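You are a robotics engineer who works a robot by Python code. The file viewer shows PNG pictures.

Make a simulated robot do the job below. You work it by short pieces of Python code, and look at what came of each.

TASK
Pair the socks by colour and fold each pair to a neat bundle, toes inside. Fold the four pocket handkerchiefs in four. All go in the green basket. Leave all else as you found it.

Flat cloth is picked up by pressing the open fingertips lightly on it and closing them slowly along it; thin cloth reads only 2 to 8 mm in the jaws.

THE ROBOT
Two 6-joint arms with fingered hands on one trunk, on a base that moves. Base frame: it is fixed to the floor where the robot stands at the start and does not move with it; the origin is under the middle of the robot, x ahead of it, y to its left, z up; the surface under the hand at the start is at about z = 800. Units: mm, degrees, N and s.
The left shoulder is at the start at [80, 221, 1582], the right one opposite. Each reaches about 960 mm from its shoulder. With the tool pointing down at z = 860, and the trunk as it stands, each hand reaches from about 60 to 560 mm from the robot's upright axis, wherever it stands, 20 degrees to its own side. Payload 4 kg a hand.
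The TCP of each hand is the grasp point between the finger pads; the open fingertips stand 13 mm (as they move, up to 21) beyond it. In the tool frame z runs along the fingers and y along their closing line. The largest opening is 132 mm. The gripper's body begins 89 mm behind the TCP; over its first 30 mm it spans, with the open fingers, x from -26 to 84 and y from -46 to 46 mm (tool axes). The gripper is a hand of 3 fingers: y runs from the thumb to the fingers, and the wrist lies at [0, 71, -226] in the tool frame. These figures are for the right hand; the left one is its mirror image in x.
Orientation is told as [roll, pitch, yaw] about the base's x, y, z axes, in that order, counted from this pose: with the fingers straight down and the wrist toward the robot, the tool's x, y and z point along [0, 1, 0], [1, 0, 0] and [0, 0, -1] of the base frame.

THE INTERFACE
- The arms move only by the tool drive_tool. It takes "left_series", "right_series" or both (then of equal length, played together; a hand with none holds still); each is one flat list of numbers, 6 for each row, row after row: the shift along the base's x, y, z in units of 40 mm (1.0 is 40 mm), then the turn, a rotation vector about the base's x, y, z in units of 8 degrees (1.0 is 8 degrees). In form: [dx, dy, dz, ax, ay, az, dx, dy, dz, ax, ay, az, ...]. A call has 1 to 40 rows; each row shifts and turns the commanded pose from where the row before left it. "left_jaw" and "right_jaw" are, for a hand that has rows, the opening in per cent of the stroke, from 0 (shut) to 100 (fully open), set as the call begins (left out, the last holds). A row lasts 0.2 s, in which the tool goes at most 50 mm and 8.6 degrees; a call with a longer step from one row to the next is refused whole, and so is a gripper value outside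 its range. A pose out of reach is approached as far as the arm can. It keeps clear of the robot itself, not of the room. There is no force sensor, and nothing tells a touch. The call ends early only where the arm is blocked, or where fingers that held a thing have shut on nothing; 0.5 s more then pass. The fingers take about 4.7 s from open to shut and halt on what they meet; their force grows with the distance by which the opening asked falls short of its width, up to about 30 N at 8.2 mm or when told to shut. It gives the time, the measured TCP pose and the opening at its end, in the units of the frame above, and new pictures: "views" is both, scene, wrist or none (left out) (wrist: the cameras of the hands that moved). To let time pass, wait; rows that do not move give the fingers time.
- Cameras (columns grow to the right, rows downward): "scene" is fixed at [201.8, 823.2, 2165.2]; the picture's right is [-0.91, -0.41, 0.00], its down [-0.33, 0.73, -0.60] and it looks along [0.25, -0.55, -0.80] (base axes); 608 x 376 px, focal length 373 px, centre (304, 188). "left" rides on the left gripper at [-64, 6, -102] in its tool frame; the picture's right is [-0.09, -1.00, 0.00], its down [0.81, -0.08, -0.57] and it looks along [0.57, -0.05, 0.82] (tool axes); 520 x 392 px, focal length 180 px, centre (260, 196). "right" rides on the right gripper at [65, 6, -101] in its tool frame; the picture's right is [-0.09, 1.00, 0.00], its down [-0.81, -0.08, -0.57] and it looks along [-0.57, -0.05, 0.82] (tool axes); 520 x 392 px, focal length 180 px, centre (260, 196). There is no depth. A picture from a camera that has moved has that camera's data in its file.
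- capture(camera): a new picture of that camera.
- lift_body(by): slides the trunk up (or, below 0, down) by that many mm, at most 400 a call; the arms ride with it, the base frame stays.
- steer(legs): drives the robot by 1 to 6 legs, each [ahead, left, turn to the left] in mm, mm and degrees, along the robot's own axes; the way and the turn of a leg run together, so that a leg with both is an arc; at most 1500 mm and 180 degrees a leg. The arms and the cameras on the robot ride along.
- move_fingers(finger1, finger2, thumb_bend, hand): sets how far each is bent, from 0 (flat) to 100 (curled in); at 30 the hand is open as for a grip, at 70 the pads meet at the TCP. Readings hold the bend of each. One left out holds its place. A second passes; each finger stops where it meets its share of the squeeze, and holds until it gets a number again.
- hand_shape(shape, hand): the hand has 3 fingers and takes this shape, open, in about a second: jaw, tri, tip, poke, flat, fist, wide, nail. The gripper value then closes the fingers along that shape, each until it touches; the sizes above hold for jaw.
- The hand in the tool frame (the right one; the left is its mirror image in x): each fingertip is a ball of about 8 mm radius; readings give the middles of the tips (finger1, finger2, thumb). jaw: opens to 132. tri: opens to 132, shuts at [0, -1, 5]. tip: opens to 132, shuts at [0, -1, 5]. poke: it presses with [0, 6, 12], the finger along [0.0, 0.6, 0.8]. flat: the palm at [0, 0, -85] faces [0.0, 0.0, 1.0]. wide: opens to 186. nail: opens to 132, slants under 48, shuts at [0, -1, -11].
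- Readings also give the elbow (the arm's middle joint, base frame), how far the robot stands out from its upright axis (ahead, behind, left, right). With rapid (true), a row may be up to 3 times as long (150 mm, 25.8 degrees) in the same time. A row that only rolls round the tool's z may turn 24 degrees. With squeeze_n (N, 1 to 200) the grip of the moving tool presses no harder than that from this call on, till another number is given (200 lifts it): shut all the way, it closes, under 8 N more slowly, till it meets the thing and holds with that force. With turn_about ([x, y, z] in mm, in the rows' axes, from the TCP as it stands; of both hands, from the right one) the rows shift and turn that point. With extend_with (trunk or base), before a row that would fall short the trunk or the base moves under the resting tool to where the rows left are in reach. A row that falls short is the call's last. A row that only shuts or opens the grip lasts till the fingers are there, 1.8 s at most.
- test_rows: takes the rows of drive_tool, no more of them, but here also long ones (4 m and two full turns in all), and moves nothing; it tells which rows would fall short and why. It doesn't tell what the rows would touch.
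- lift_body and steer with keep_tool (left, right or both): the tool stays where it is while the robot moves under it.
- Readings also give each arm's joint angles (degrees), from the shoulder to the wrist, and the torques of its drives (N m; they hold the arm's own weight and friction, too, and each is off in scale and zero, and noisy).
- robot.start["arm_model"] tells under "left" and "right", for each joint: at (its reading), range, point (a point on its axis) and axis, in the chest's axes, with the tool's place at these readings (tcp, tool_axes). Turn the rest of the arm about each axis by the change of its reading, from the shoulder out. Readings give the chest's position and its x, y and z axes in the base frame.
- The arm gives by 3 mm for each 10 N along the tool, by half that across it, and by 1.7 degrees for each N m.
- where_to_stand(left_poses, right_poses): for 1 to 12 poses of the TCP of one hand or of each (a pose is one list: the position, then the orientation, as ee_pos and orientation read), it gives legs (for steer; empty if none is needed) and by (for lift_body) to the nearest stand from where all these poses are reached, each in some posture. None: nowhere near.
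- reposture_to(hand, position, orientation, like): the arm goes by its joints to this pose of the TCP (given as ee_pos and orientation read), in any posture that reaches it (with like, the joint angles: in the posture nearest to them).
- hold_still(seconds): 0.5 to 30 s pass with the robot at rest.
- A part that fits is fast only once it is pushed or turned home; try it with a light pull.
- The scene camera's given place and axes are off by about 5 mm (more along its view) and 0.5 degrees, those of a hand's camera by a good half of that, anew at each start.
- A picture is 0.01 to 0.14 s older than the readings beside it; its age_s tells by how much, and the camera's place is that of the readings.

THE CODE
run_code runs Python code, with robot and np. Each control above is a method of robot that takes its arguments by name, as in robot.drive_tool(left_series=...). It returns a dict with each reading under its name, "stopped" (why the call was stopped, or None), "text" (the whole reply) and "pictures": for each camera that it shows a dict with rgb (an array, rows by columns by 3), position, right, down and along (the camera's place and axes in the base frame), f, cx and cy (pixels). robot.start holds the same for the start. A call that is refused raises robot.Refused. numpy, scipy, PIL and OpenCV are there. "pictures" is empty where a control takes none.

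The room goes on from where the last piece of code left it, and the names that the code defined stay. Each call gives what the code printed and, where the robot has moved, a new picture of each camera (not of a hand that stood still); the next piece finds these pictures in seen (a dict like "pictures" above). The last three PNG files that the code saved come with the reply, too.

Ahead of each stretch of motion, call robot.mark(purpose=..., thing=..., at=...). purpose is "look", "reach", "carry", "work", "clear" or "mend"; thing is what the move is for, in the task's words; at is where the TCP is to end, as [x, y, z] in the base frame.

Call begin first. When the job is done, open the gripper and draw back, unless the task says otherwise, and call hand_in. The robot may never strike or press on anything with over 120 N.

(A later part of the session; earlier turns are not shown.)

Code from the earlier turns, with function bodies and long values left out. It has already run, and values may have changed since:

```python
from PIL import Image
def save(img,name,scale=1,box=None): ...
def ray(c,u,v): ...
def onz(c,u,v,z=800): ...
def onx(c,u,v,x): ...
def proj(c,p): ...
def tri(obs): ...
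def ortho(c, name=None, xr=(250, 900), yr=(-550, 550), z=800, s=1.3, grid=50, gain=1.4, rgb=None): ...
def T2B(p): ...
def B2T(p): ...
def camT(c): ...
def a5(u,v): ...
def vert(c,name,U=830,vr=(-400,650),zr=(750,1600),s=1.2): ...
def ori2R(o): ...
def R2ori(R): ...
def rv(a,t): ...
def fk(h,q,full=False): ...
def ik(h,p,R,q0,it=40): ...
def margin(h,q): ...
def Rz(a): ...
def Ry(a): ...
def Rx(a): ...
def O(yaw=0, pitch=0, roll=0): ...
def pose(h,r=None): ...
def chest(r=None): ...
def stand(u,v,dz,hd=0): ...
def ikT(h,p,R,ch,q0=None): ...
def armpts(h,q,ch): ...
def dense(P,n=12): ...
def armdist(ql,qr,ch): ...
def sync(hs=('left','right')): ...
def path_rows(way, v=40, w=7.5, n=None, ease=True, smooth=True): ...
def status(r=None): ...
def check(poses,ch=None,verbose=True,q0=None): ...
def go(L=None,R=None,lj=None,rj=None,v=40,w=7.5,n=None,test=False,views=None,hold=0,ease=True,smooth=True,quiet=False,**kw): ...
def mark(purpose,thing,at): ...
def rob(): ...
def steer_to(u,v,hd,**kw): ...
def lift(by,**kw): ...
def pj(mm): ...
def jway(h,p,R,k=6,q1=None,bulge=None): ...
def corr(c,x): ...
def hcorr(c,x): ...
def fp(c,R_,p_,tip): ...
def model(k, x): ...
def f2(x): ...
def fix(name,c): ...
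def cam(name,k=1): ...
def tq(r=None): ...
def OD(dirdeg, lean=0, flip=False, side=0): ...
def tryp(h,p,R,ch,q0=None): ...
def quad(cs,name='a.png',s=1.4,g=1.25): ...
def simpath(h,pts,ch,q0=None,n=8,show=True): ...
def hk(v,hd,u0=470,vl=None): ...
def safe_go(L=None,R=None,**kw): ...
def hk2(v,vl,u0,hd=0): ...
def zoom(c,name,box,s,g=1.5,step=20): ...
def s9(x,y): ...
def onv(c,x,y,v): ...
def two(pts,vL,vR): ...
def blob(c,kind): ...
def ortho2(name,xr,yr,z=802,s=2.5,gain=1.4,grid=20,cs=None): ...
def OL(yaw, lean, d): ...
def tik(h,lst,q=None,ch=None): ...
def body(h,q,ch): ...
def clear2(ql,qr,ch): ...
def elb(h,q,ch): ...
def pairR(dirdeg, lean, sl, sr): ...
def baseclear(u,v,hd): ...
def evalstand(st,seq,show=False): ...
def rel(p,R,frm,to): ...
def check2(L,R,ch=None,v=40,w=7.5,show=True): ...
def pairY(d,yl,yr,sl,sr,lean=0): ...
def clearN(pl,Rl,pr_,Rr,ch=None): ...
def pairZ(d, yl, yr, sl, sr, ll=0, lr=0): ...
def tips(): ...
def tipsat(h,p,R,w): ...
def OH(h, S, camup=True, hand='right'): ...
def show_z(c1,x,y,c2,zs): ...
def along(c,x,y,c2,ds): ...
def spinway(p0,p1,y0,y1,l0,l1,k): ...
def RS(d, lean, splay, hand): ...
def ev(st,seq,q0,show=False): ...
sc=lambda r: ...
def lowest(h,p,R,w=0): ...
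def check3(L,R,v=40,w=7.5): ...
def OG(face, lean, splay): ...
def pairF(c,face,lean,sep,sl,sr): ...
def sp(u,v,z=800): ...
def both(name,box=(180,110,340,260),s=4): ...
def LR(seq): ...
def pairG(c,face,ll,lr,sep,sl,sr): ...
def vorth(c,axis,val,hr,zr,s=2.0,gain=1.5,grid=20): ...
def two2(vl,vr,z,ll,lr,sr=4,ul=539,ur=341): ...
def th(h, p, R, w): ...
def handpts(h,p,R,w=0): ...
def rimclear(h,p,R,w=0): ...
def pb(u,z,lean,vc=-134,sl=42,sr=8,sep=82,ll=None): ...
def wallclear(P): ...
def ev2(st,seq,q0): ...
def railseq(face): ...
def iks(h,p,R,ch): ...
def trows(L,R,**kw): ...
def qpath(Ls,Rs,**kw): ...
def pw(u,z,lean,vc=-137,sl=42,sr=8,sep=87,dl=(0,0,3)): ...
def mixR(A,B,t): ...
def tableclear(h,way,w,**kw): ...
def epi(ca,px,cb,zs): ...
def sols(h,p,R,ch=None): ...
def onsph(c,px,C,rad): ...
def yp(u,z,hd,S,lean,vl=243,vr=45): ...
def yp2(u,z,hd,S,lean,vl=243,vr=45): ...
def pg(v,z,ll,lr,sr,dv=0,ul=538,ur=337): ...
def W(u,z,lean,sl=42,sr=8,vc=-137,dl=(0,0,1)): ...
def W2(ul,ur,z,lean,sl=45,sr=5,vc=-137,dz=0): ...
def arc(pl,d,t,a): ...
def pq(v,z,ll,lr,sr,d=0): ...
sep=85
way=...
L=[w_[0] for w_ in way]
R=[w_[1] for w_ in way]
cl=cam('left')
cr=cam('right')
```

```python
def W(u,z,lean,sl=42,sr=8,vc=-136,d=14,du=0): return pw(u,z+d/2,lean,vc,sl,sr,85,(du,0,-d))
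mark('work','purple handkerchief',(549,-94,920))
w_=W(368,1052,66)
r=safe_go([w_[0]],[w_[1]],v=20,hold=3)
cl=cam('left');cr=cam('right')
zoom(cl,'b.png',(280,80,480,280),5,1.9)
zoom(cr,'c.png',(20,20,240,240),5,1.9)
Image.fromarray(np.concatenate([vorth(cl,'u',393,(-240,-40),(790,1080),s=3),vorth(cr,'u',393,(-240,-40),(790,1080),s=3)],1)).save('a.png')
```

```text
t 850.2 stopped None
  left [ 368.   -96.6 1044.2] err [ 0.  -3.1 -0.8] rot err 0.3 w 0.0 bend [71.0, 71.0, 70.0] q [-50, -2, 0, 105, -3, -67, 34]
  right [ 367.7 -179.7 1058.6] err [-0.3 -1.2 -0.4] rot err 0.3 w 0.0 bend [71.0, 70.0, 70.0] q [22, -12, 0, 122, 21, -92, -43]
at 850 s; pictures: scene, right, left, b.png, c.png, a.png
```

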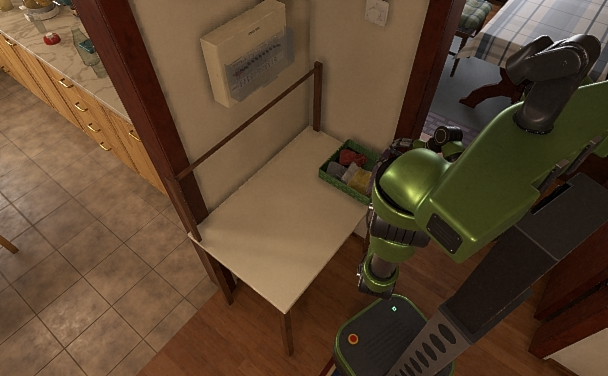

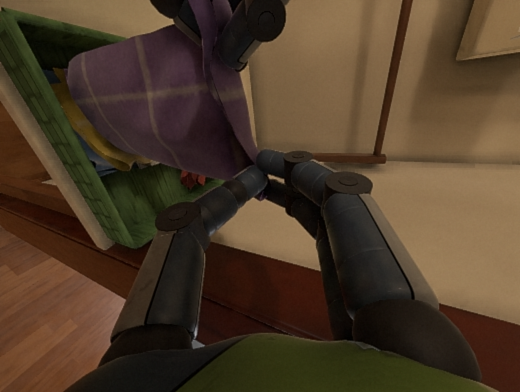

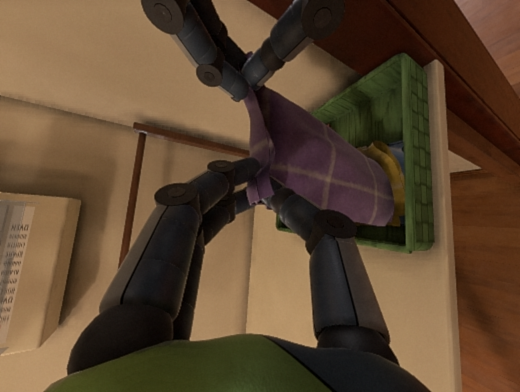

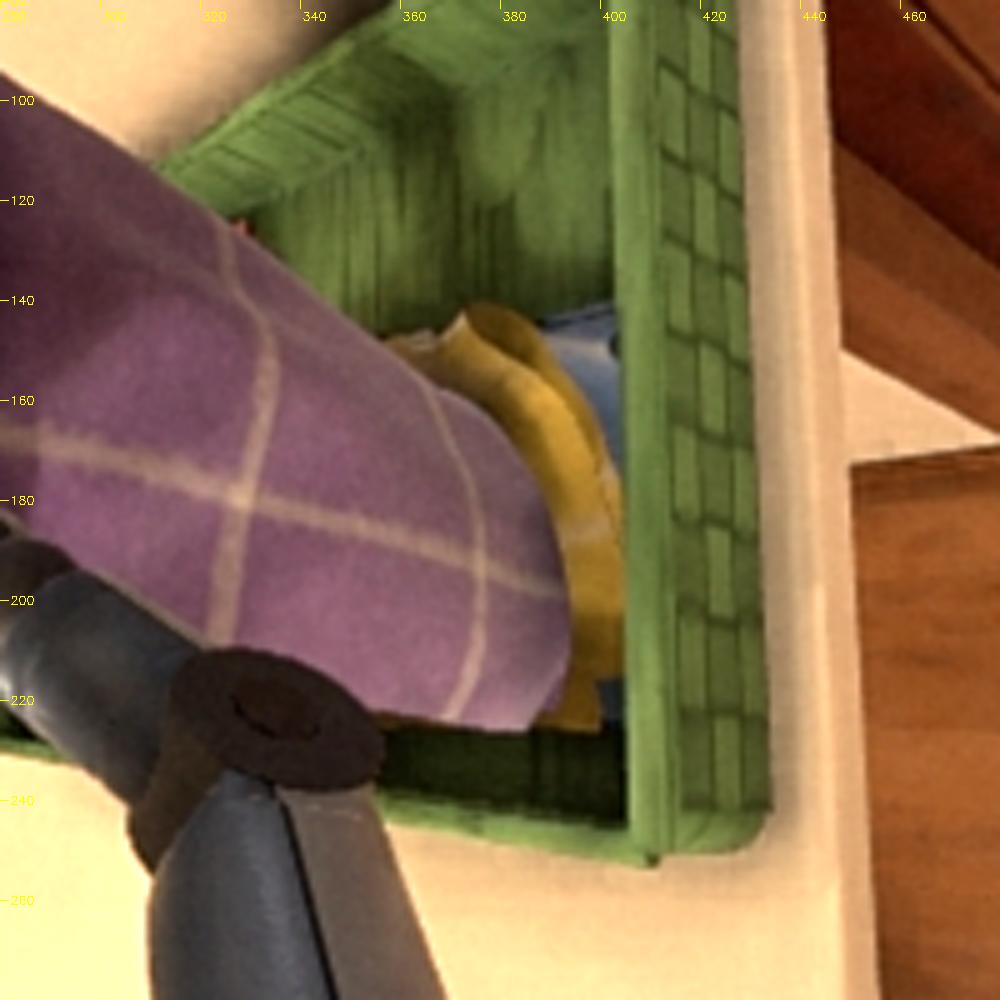

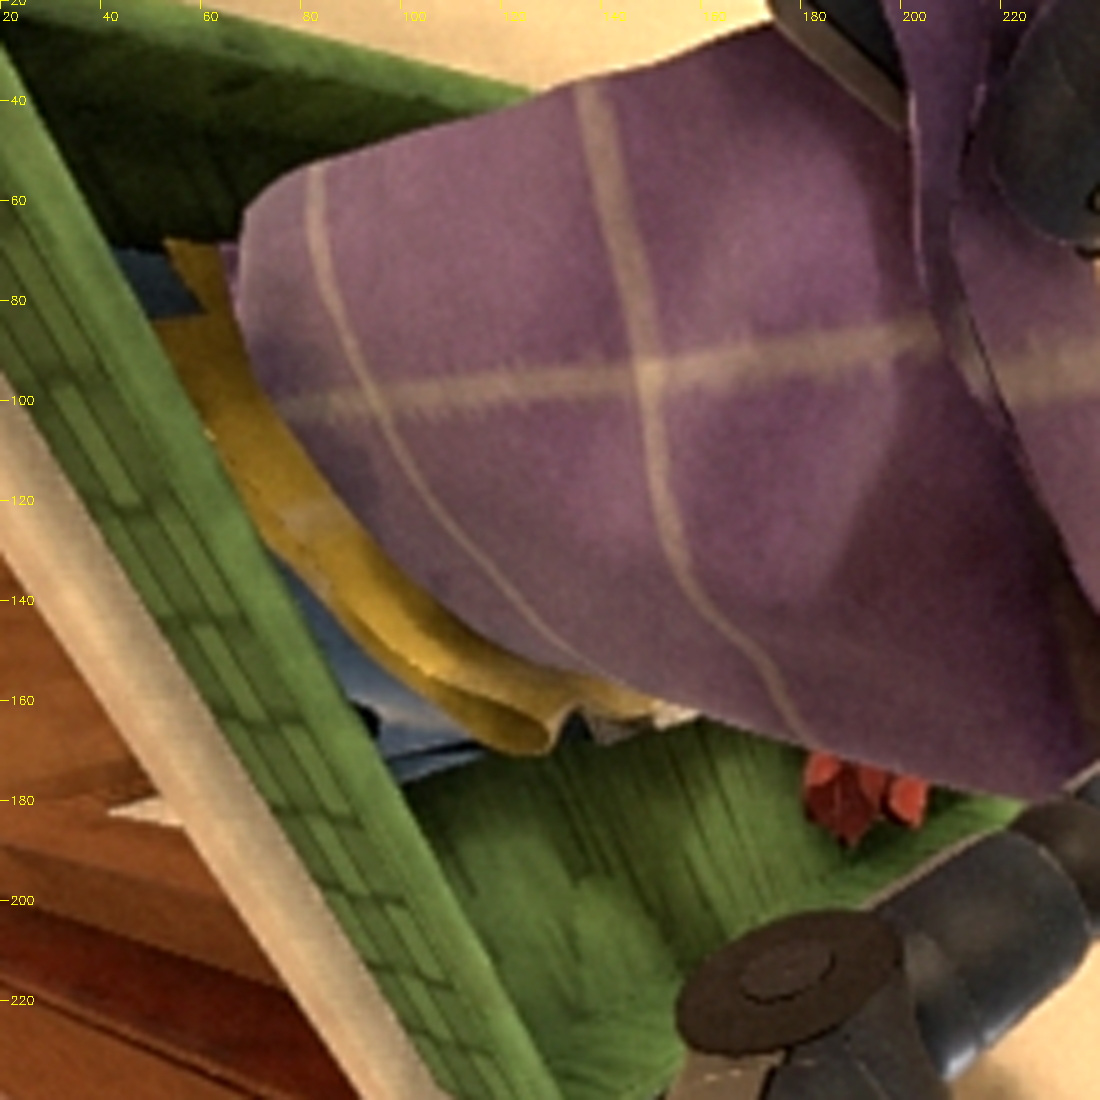

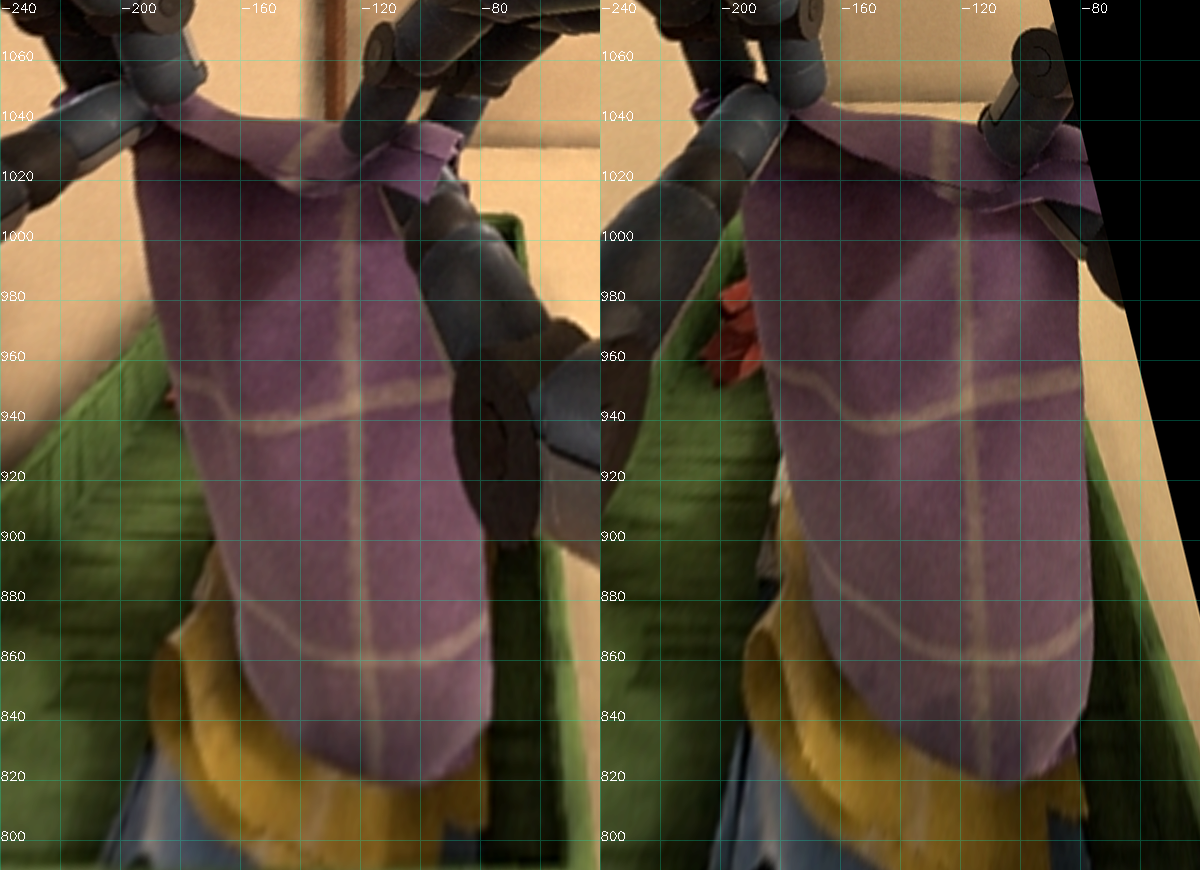

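```python
lay=[W(368,1038,66),W(377,1025,66),W(410,1004,63),W(468,971,58),W(524,940,52),W(545,928,49)]
r=safe_go([w_[0] for w_ in lay],[w_[1] for w_ in lay],v=24,hold=2)
cl=cam('left');cr=cam('right');cs=cam('scene')
Image.fromarray(np.concatenate([np.clip(cl['rgb']*1.6,0,255).astype(np.uint8),np.clip(cr['rgb']*1.6,0,255).astype(np.uint8)],1)).resize((1820,686),Image.LANCZOS).save('a.png')
ortho2('b.png',(340,600),(-260,-30),z=830,s=3,cs=(cl,cr),gain=1.8)
zoom(cs,'c.png',(300,120,400,220),9)
```

```text
t 853.2 stopped None
  left [544.2 -96.4 920. ] err [-0.8 -2.9 -1. ] rot err 0.1 w 0.0 bend [71.0, 71.0, 70.0] q [-26, 20, 0, 62, 25, -61, 5]
  right [ 544.7 -179.3  934.7] err [-0.3 -0.8 -0.3] rot err 0.4 w 0.0 bend [71.0, 70.0, 70.0] q [4, 17, 0, 75, 8, -86, -29]
at 853 s; pictures: scene, right, left, a.png, b.png, c.png
```

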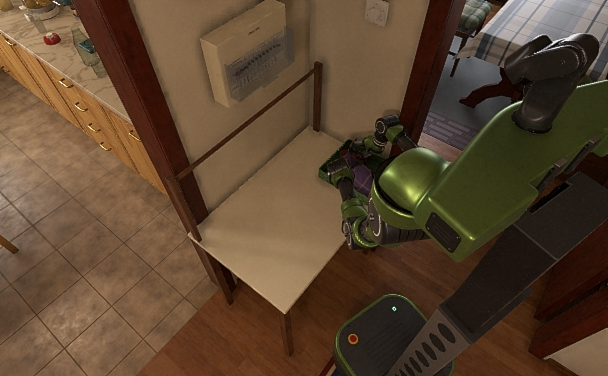

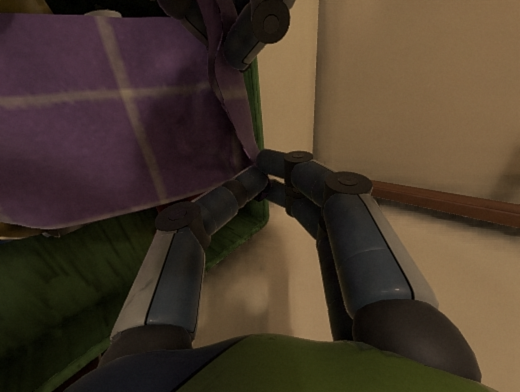

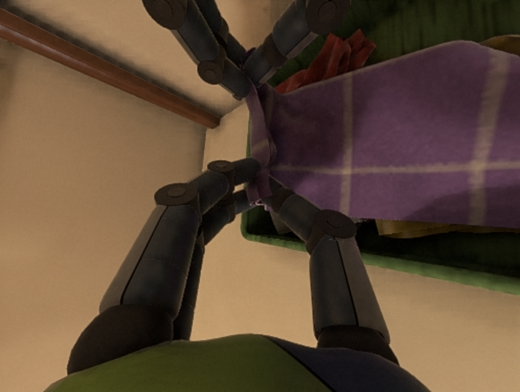

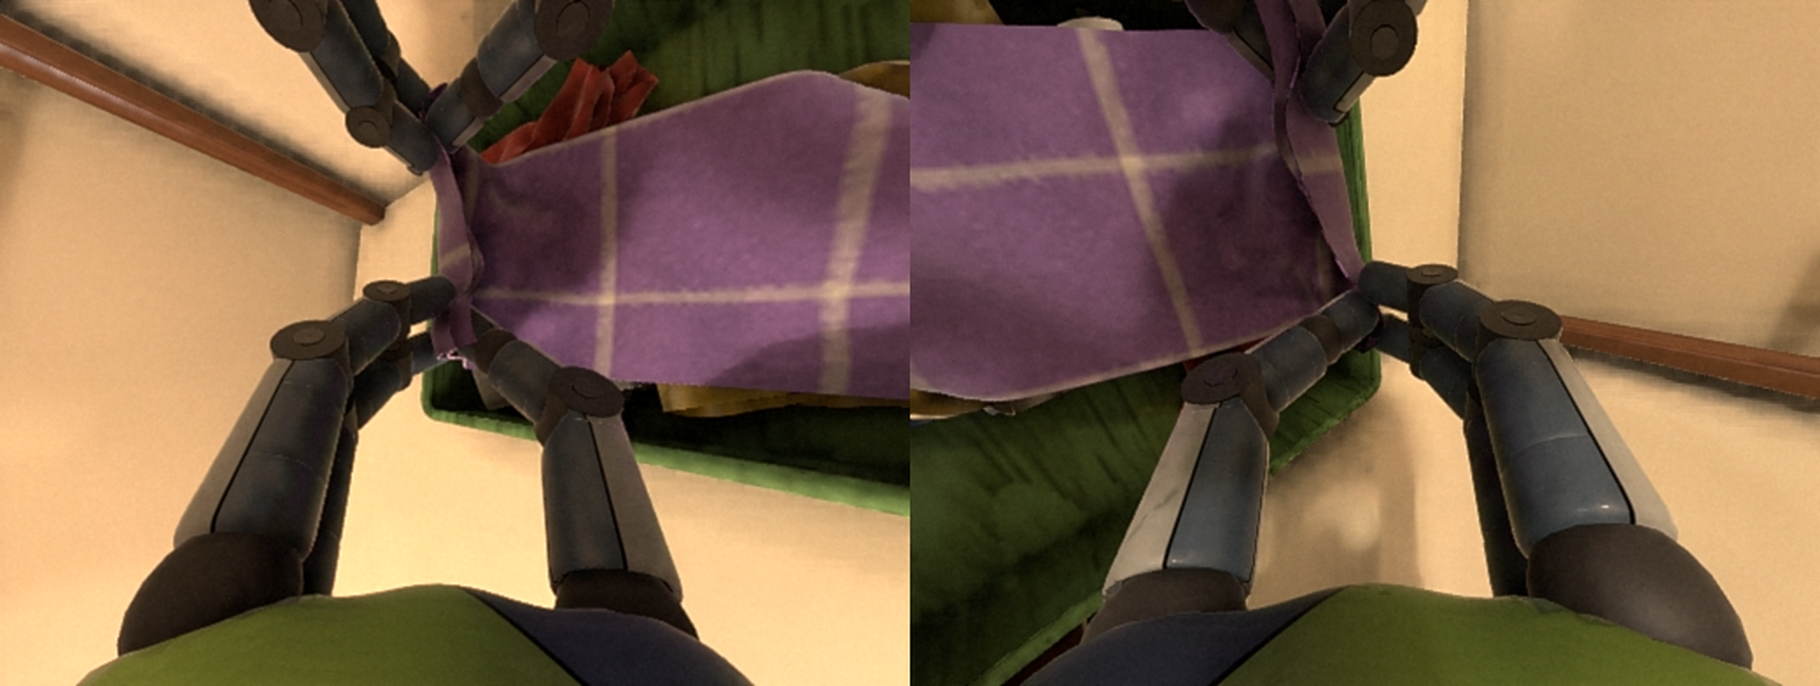

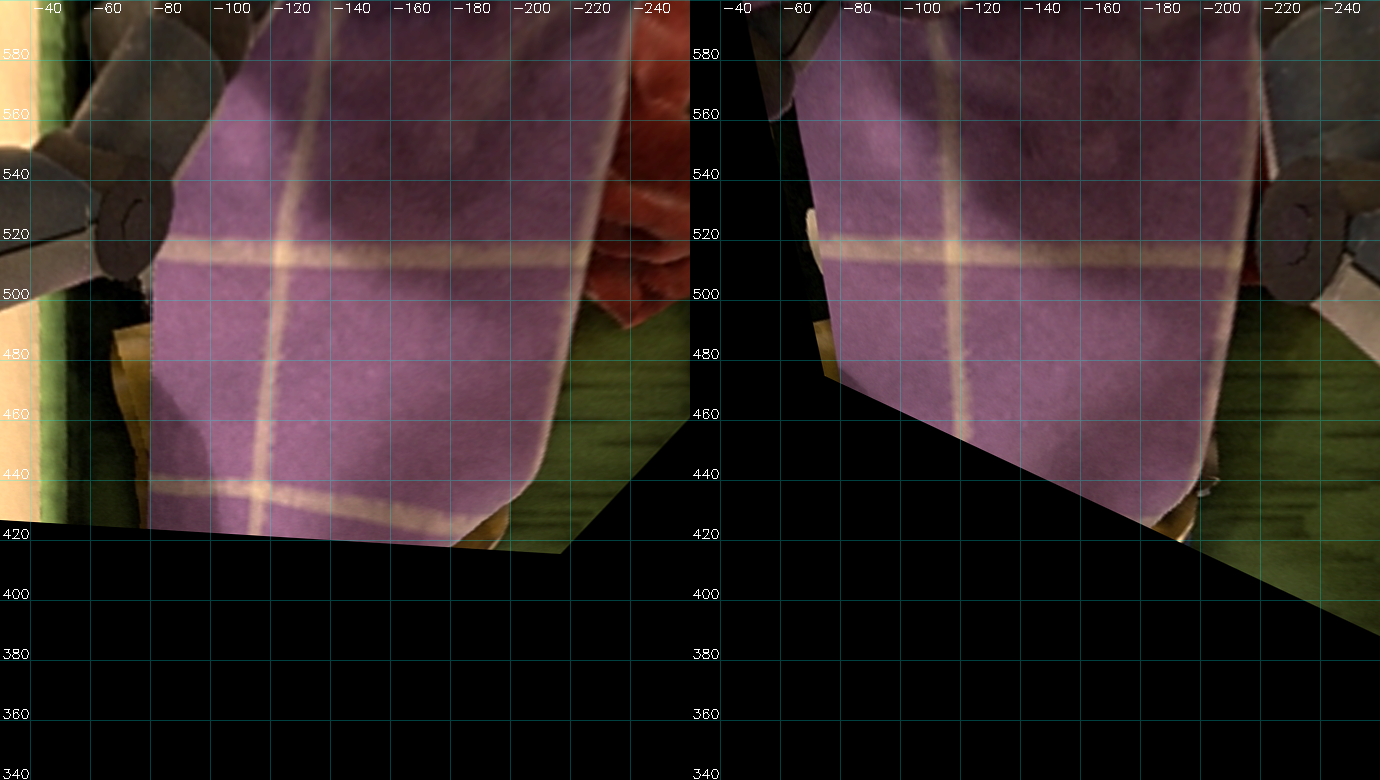

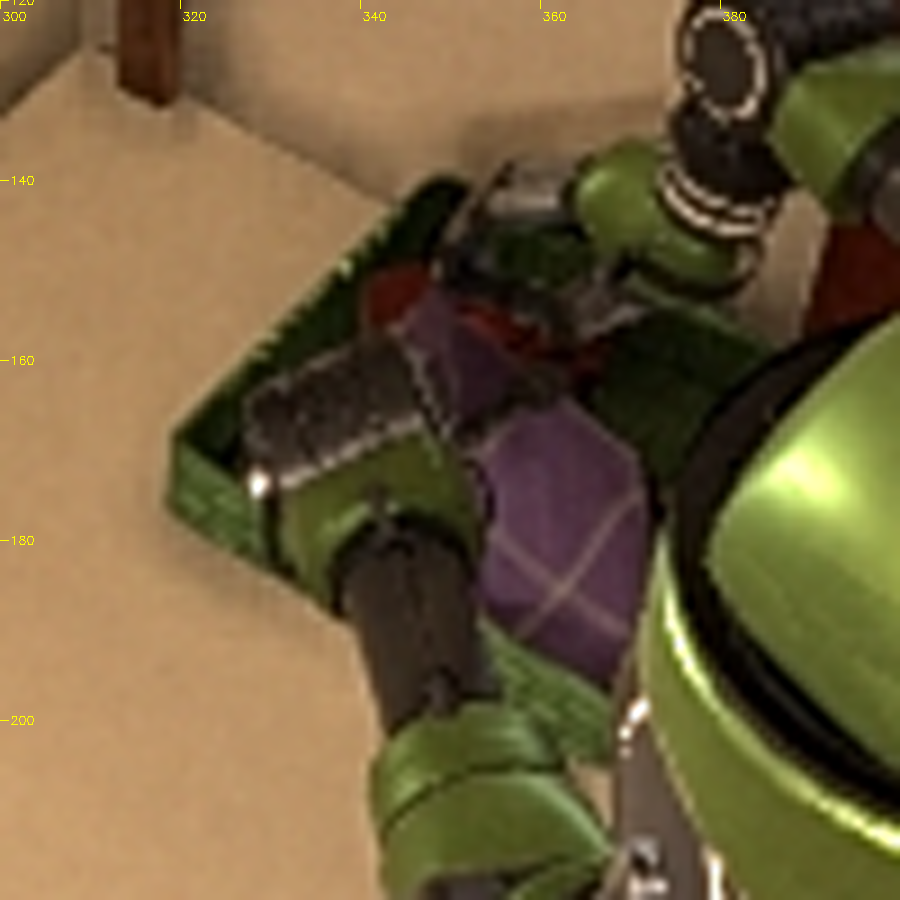

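```python
def W3(ul,ur,zl,zr,lean,sl=43,sr=7,vc=-135,sep=84): return (((ul,vc+sep/2,zl),OG(0,lean,-sl)),((ur,vc-sep/2,zr),OG(0,lean,sr)))
ret=[W3(529,526,932,944,45,42,8),W3(505,497,933,942,40,42,8),W3(482,469,922,928,34),W3(464,447,905,908,28,44,6,sep=83)]
r=safe_go([w_[0] for w_ in ret],[w_[1] for w_ in ret],v=18,hold=2)
cl=cam('left');cr=cam('right');cs=cam('scene')
Image.fromarray(np.concatenate([np.clip(cl['rgb']*1.6,0,255).astype(np.uint8),np.clip(cr['rgb']*1.6,0,255).astype(np.uint8)],1)).resize((1820,686),Image.LANCZOS).save('a.png')
ortho2('b.png',(340,600),(-260,-30),z=828,s=3,cs=(cl,cr),gain=1.8)
```

```text
t 855.3 stopped None
  left [463.9 -96.4 903.7] err [-0.1 -2.9 -1.3] rot err 0.3 w 0.0 bend [71.0, 71.0, 70.0] q [-26, 17, 0, 65, 38, -74, 11]
  right [ 447.6 -177.4  907.5] err [ 0.6 -0.9 -0.5] rot err 0.4 w 0.0 bend [71.0, 70.0, 70.0] q [4, 14, 0, 80, 0, -106, -26]
at 855 s; pictures: scene, right, left, a.png, b.png
```

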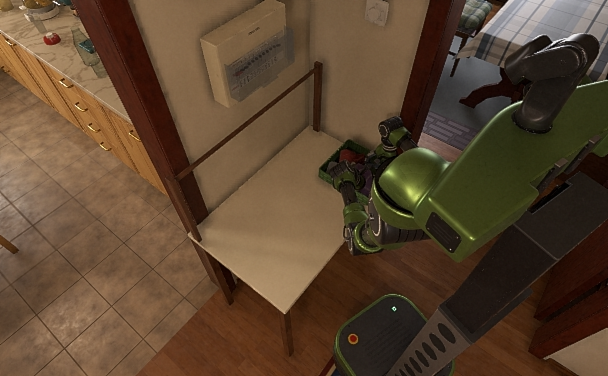

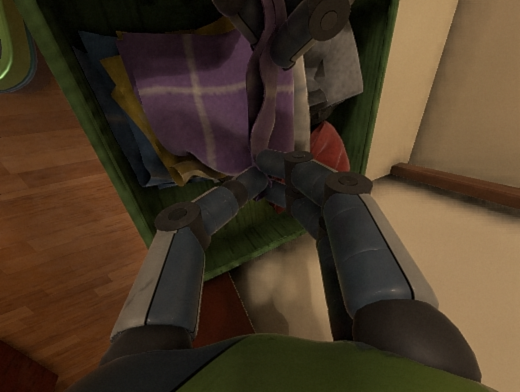

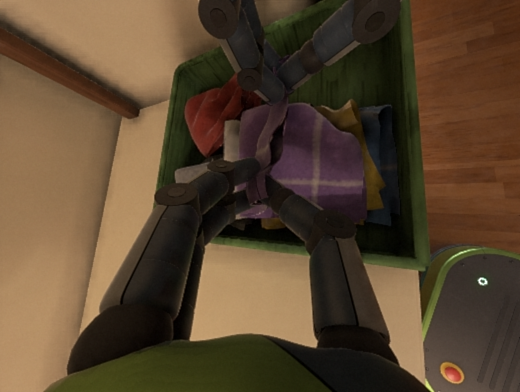

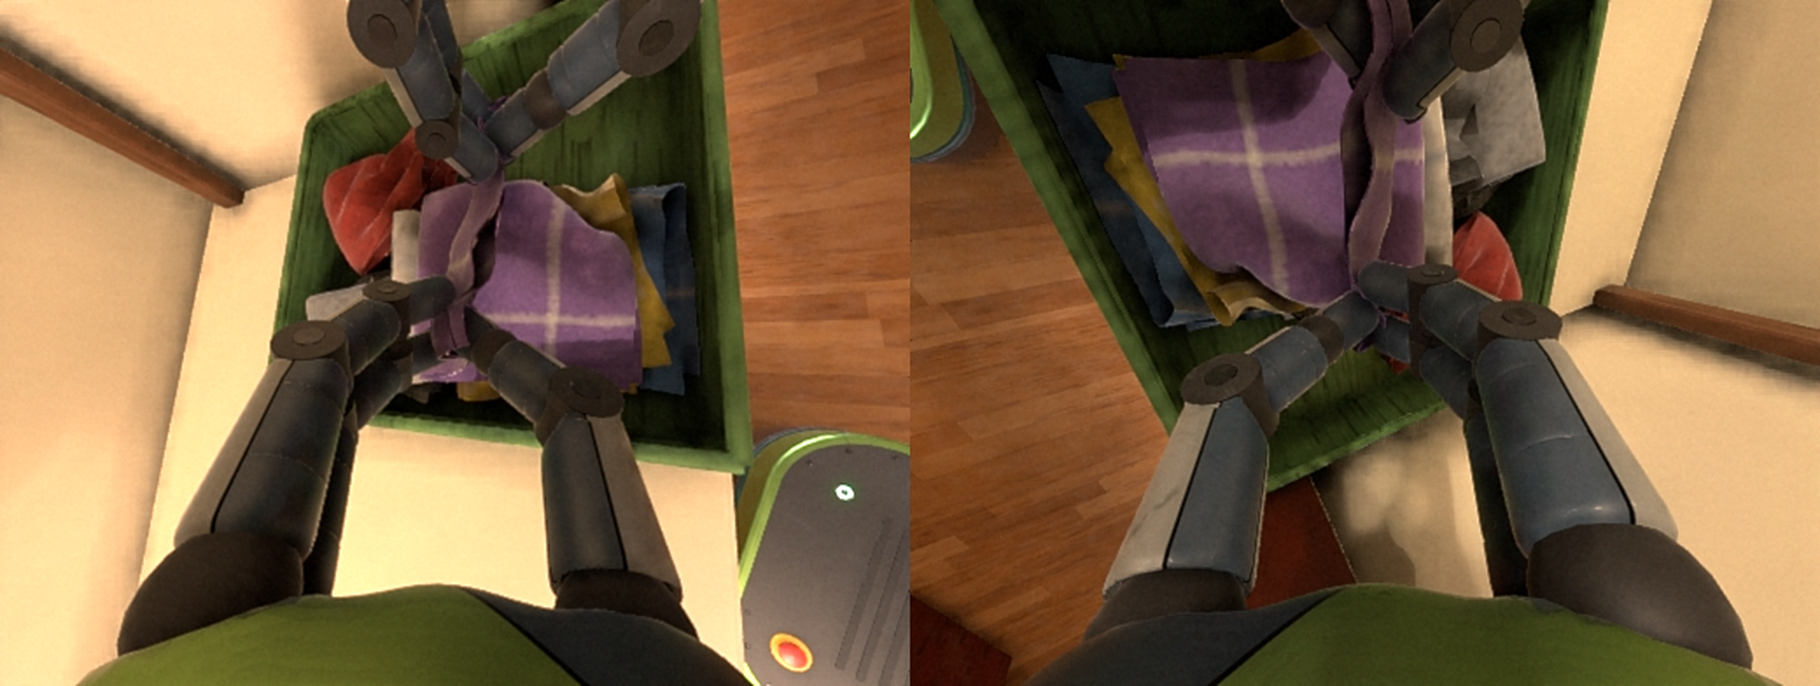

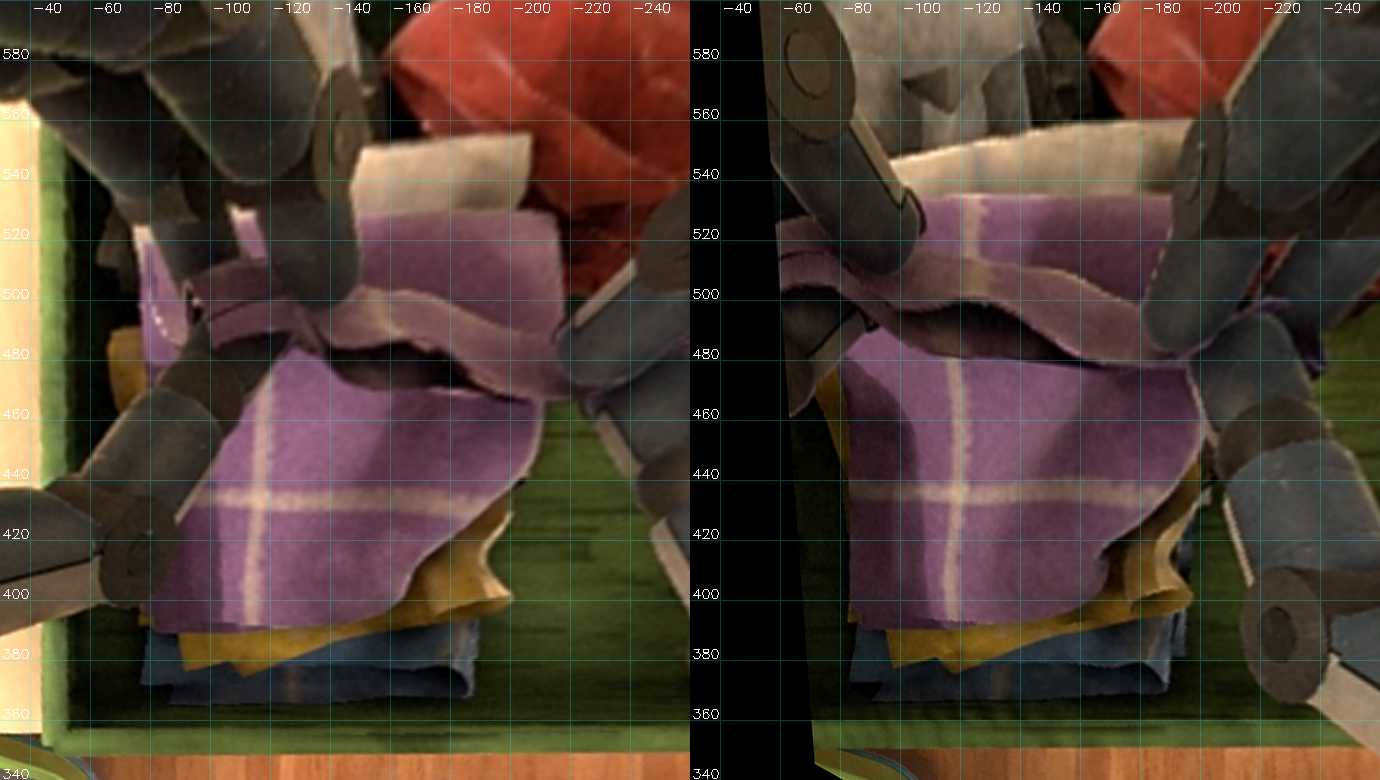

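```python
cl=cam('left',4);cr=cam('right',4)
zoom(cl,'a.png',(270,80,400,240),8,2.4,10)
zoom(cr,'b.png',(100,20,270,200),7,2.8,10)
```

```text
at 855 s; pictures: a.png, b.png
```

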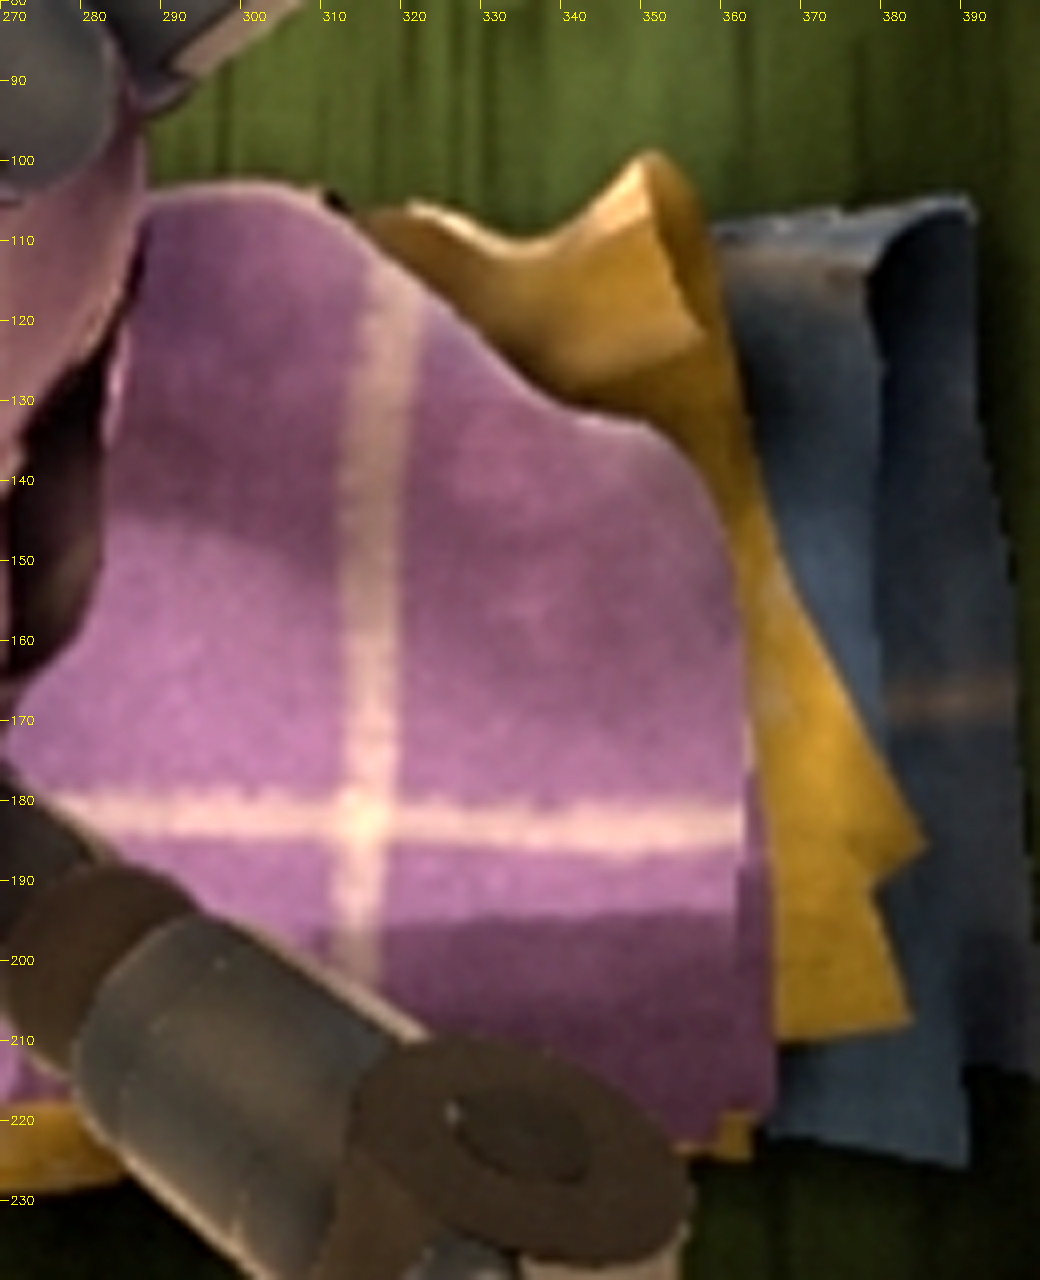

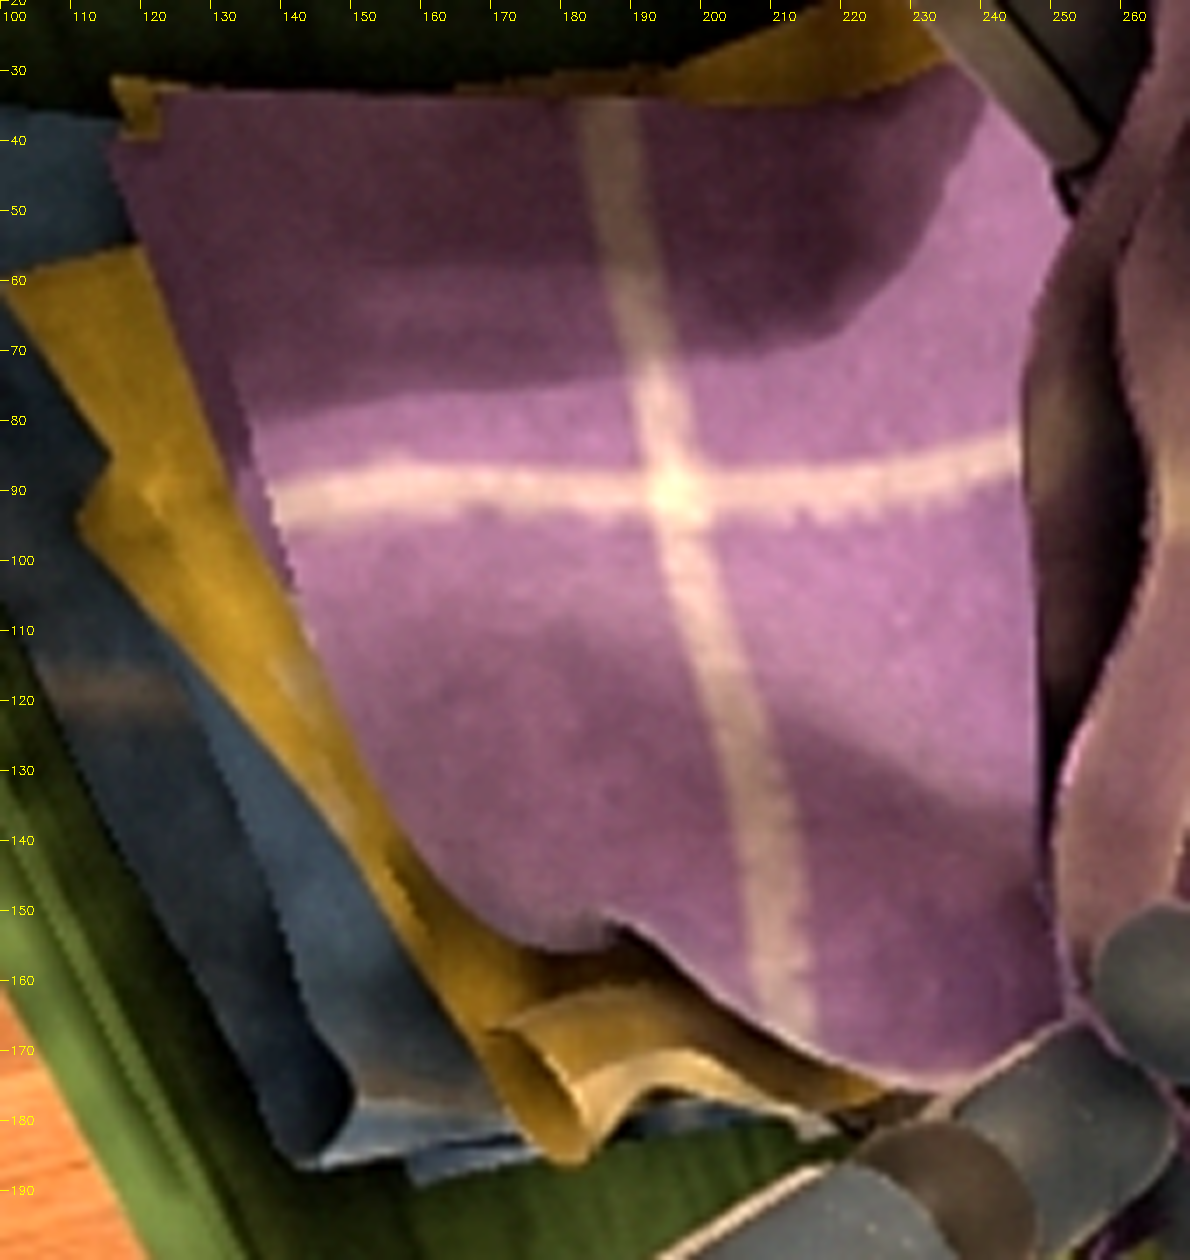

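```python
mark('mend','purple handkerchief',(348,-94,1068))
up=[W(450,945,40,d=8,du=8),W(430,988,52,d=12,du=3),W(400,1022,60,d=13),W(370,1054,66,d=13),W(350,1074,67,d=13)]
r=safe_go([w_[0] for w_ in up],[w_[1] for w_ in up],v=20,hold=4)
cl=cam('left');cr=cam('right');cs=cam('scene')
zoom(cl,'b.png',(280,80,480,280),5,1.9)
zoom(cr,'c.png',(20,20,240,240),5,1.9)
Image.fromarray(np.concatenate([vorth(cl,'u',375,(-240,-40),(800,1100),s=3),vorth(cr,'u',375,(-240,-40),(800,1100),s=3)],1)).save('a.png')
```

```text
t 858.6 stopped None
  left [ 349.5  -96.5 1067.3] err [-0.5 -3.  -0.2] rot err 0.4 w 0.0 bend [71.0, 71.0, 70.0] q [-53, -2, 0, 109, -6, -71, 36]
  right [ 349.8 -178.9 1080.6] err [-0.2 -0.4  0.1] rot err 0.3 w 0.0 bend [72.0, 70.0, 70.0] q [25, -14, 0, 126, 22, -95, -44]
at 860 s; pictures: scene, right, left, b.png, c.png, a.png
```

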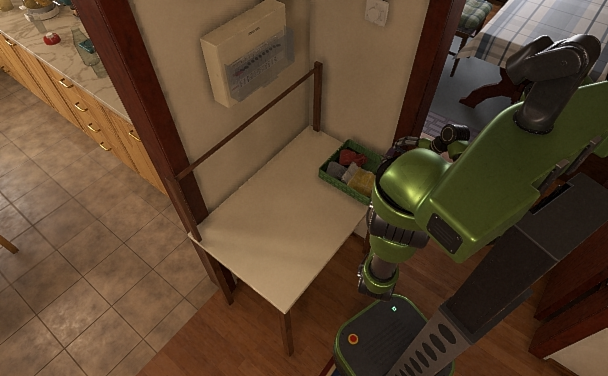

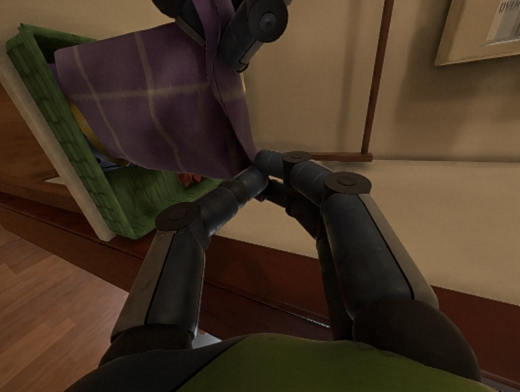

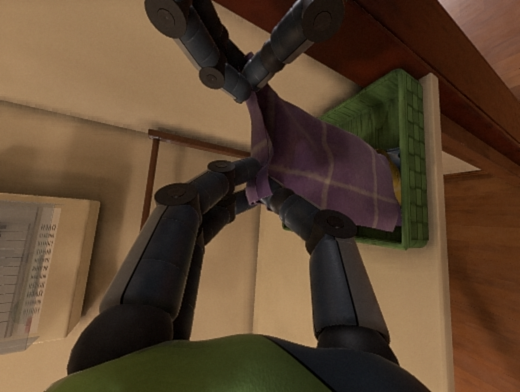

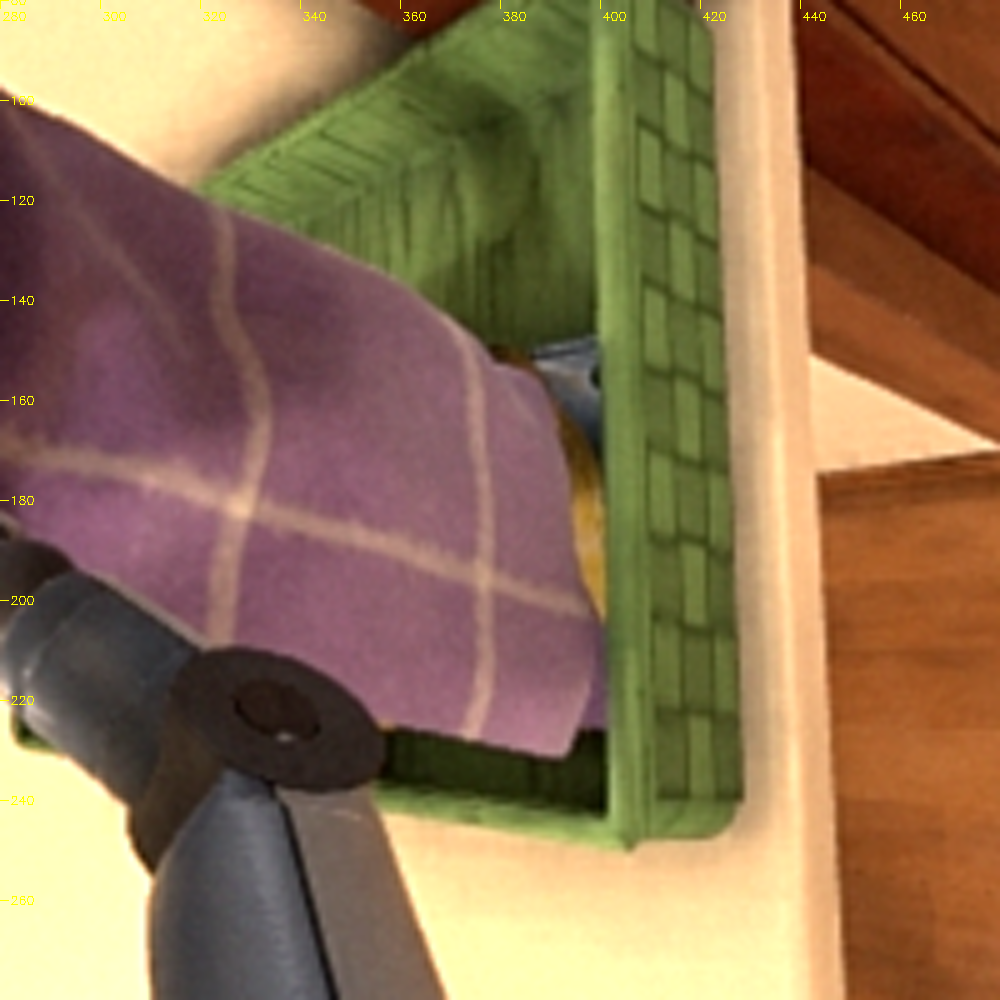

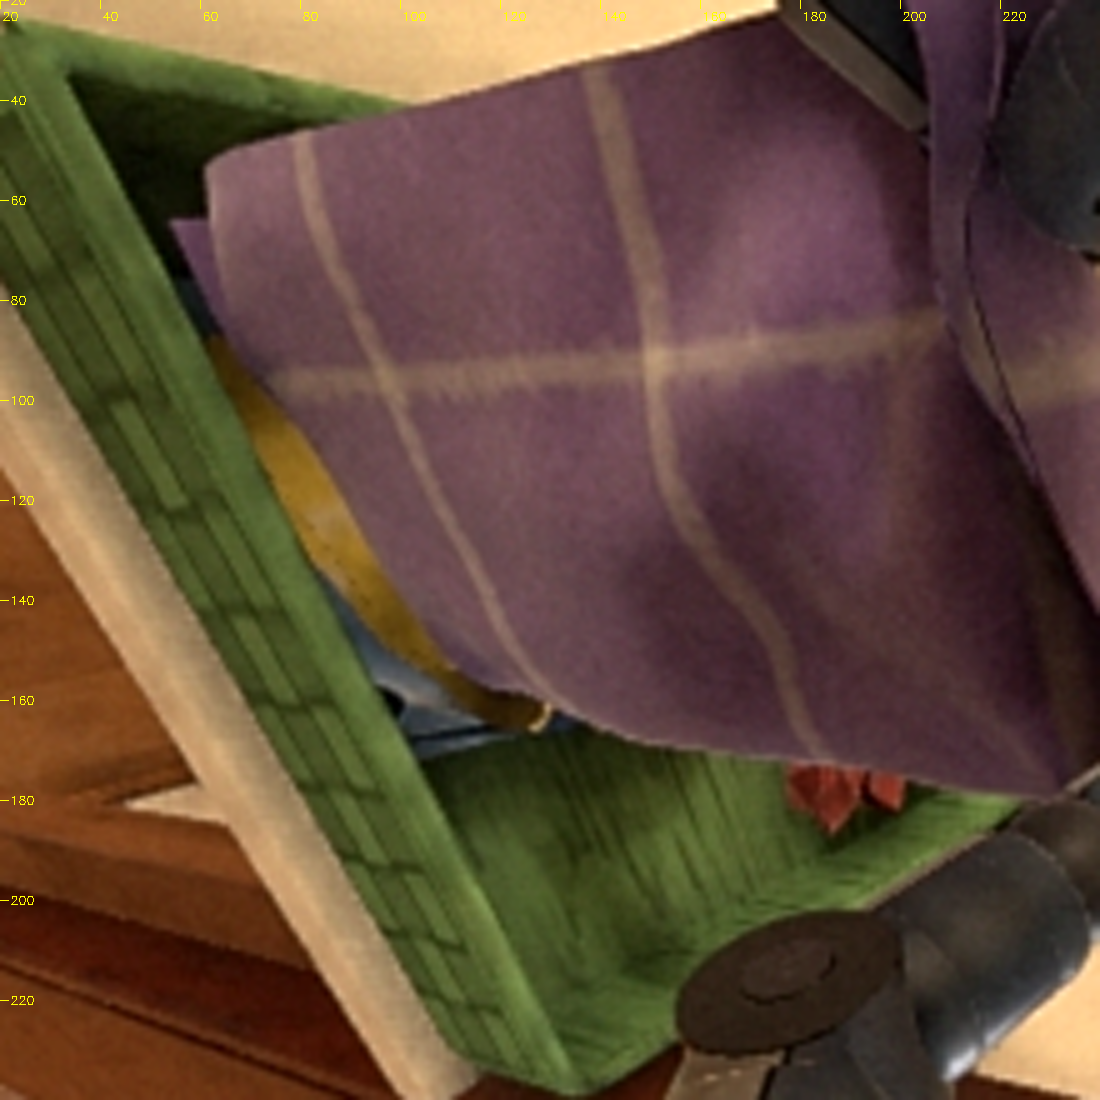

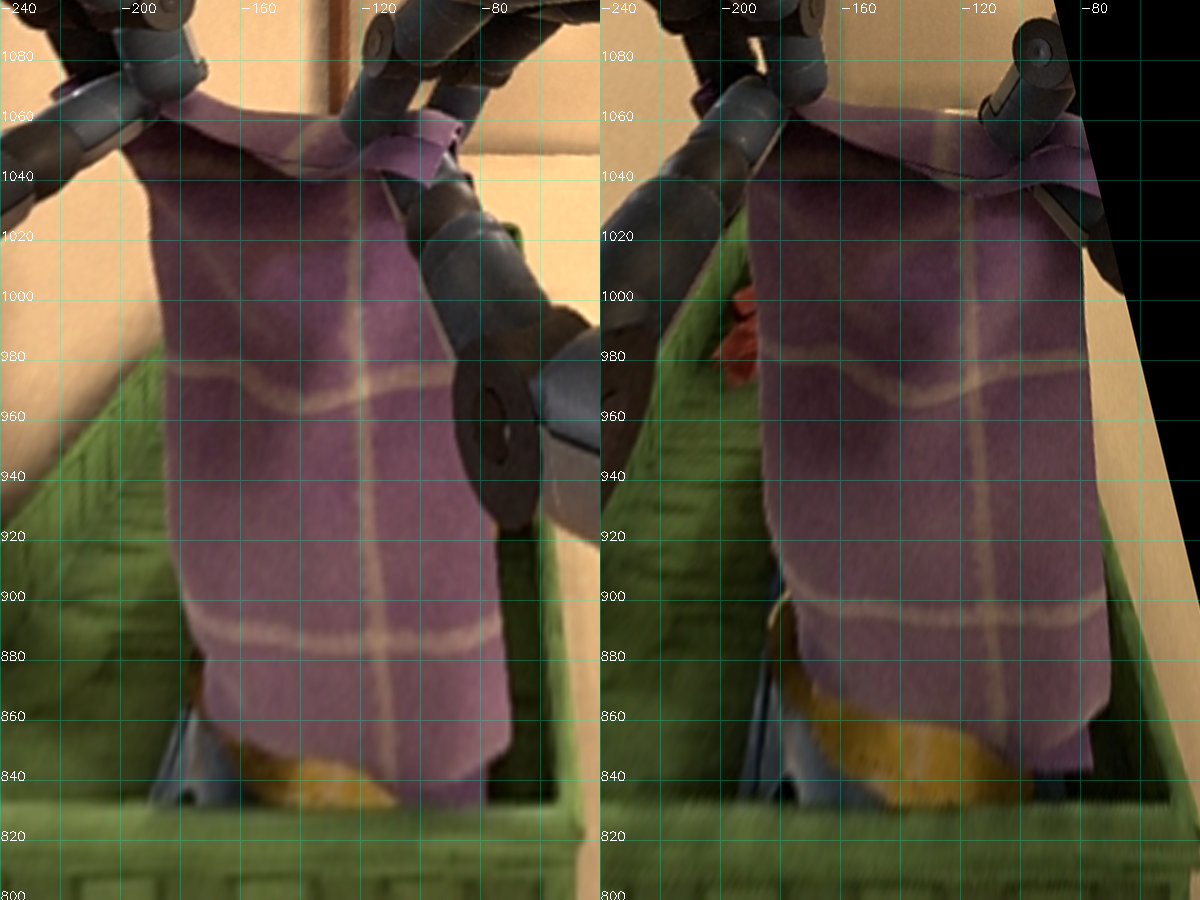

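```python
lay=[W(378,1058,66,d=13),W(410,1033,63,d=13),W(443,998,59,d=13),W(490,958,54,d=13),W(540,930,49,d=13)]
mark('work','purple handkerchief',(540,-94,923))
r=safe_go([w_[0] for w_ in lay],[w_[1] for w_ in lay],v=38,ease=False,hold=2)
cl=cam('left');cr=cam('right');cs=cam('scene')
Image.fromarray(np.concatenate([np.clip(cl['rgb']*1.6,0,255).astype(np.uint8),np.clip(cr['rgb']*1.6,0,255).astype(np.uint8)],1)).resize((1820,686),Image.LANCZOS).save('a.png')
ortho2('b.png',(340,600),(-260,-30),z=830,s=3,cs=(cl,cr),gain=1.8)
zoom(cs,'c.png',(300,120,400,220),9)
```

```text
t 861.8 stopped None
  left [538.2 -96.2 922.6] err [-1.8 -2.7 -0.9] rot err 0.3 w 0.0 bend [71.0, 72.0, 70.0] q [-26, 19, 0, 64, 24, -61, 6]
  right [ 539.1 -178.5  936.5] err [-0.9  0.   0. ] rot err 0.2 w 0.0 bend [71.0, 70.0, 70.0] q [5, 16, 0, 76, 9, -86, -29]
at 862 s; pictures: scene, right, left, a.png, b.png, c.png
```

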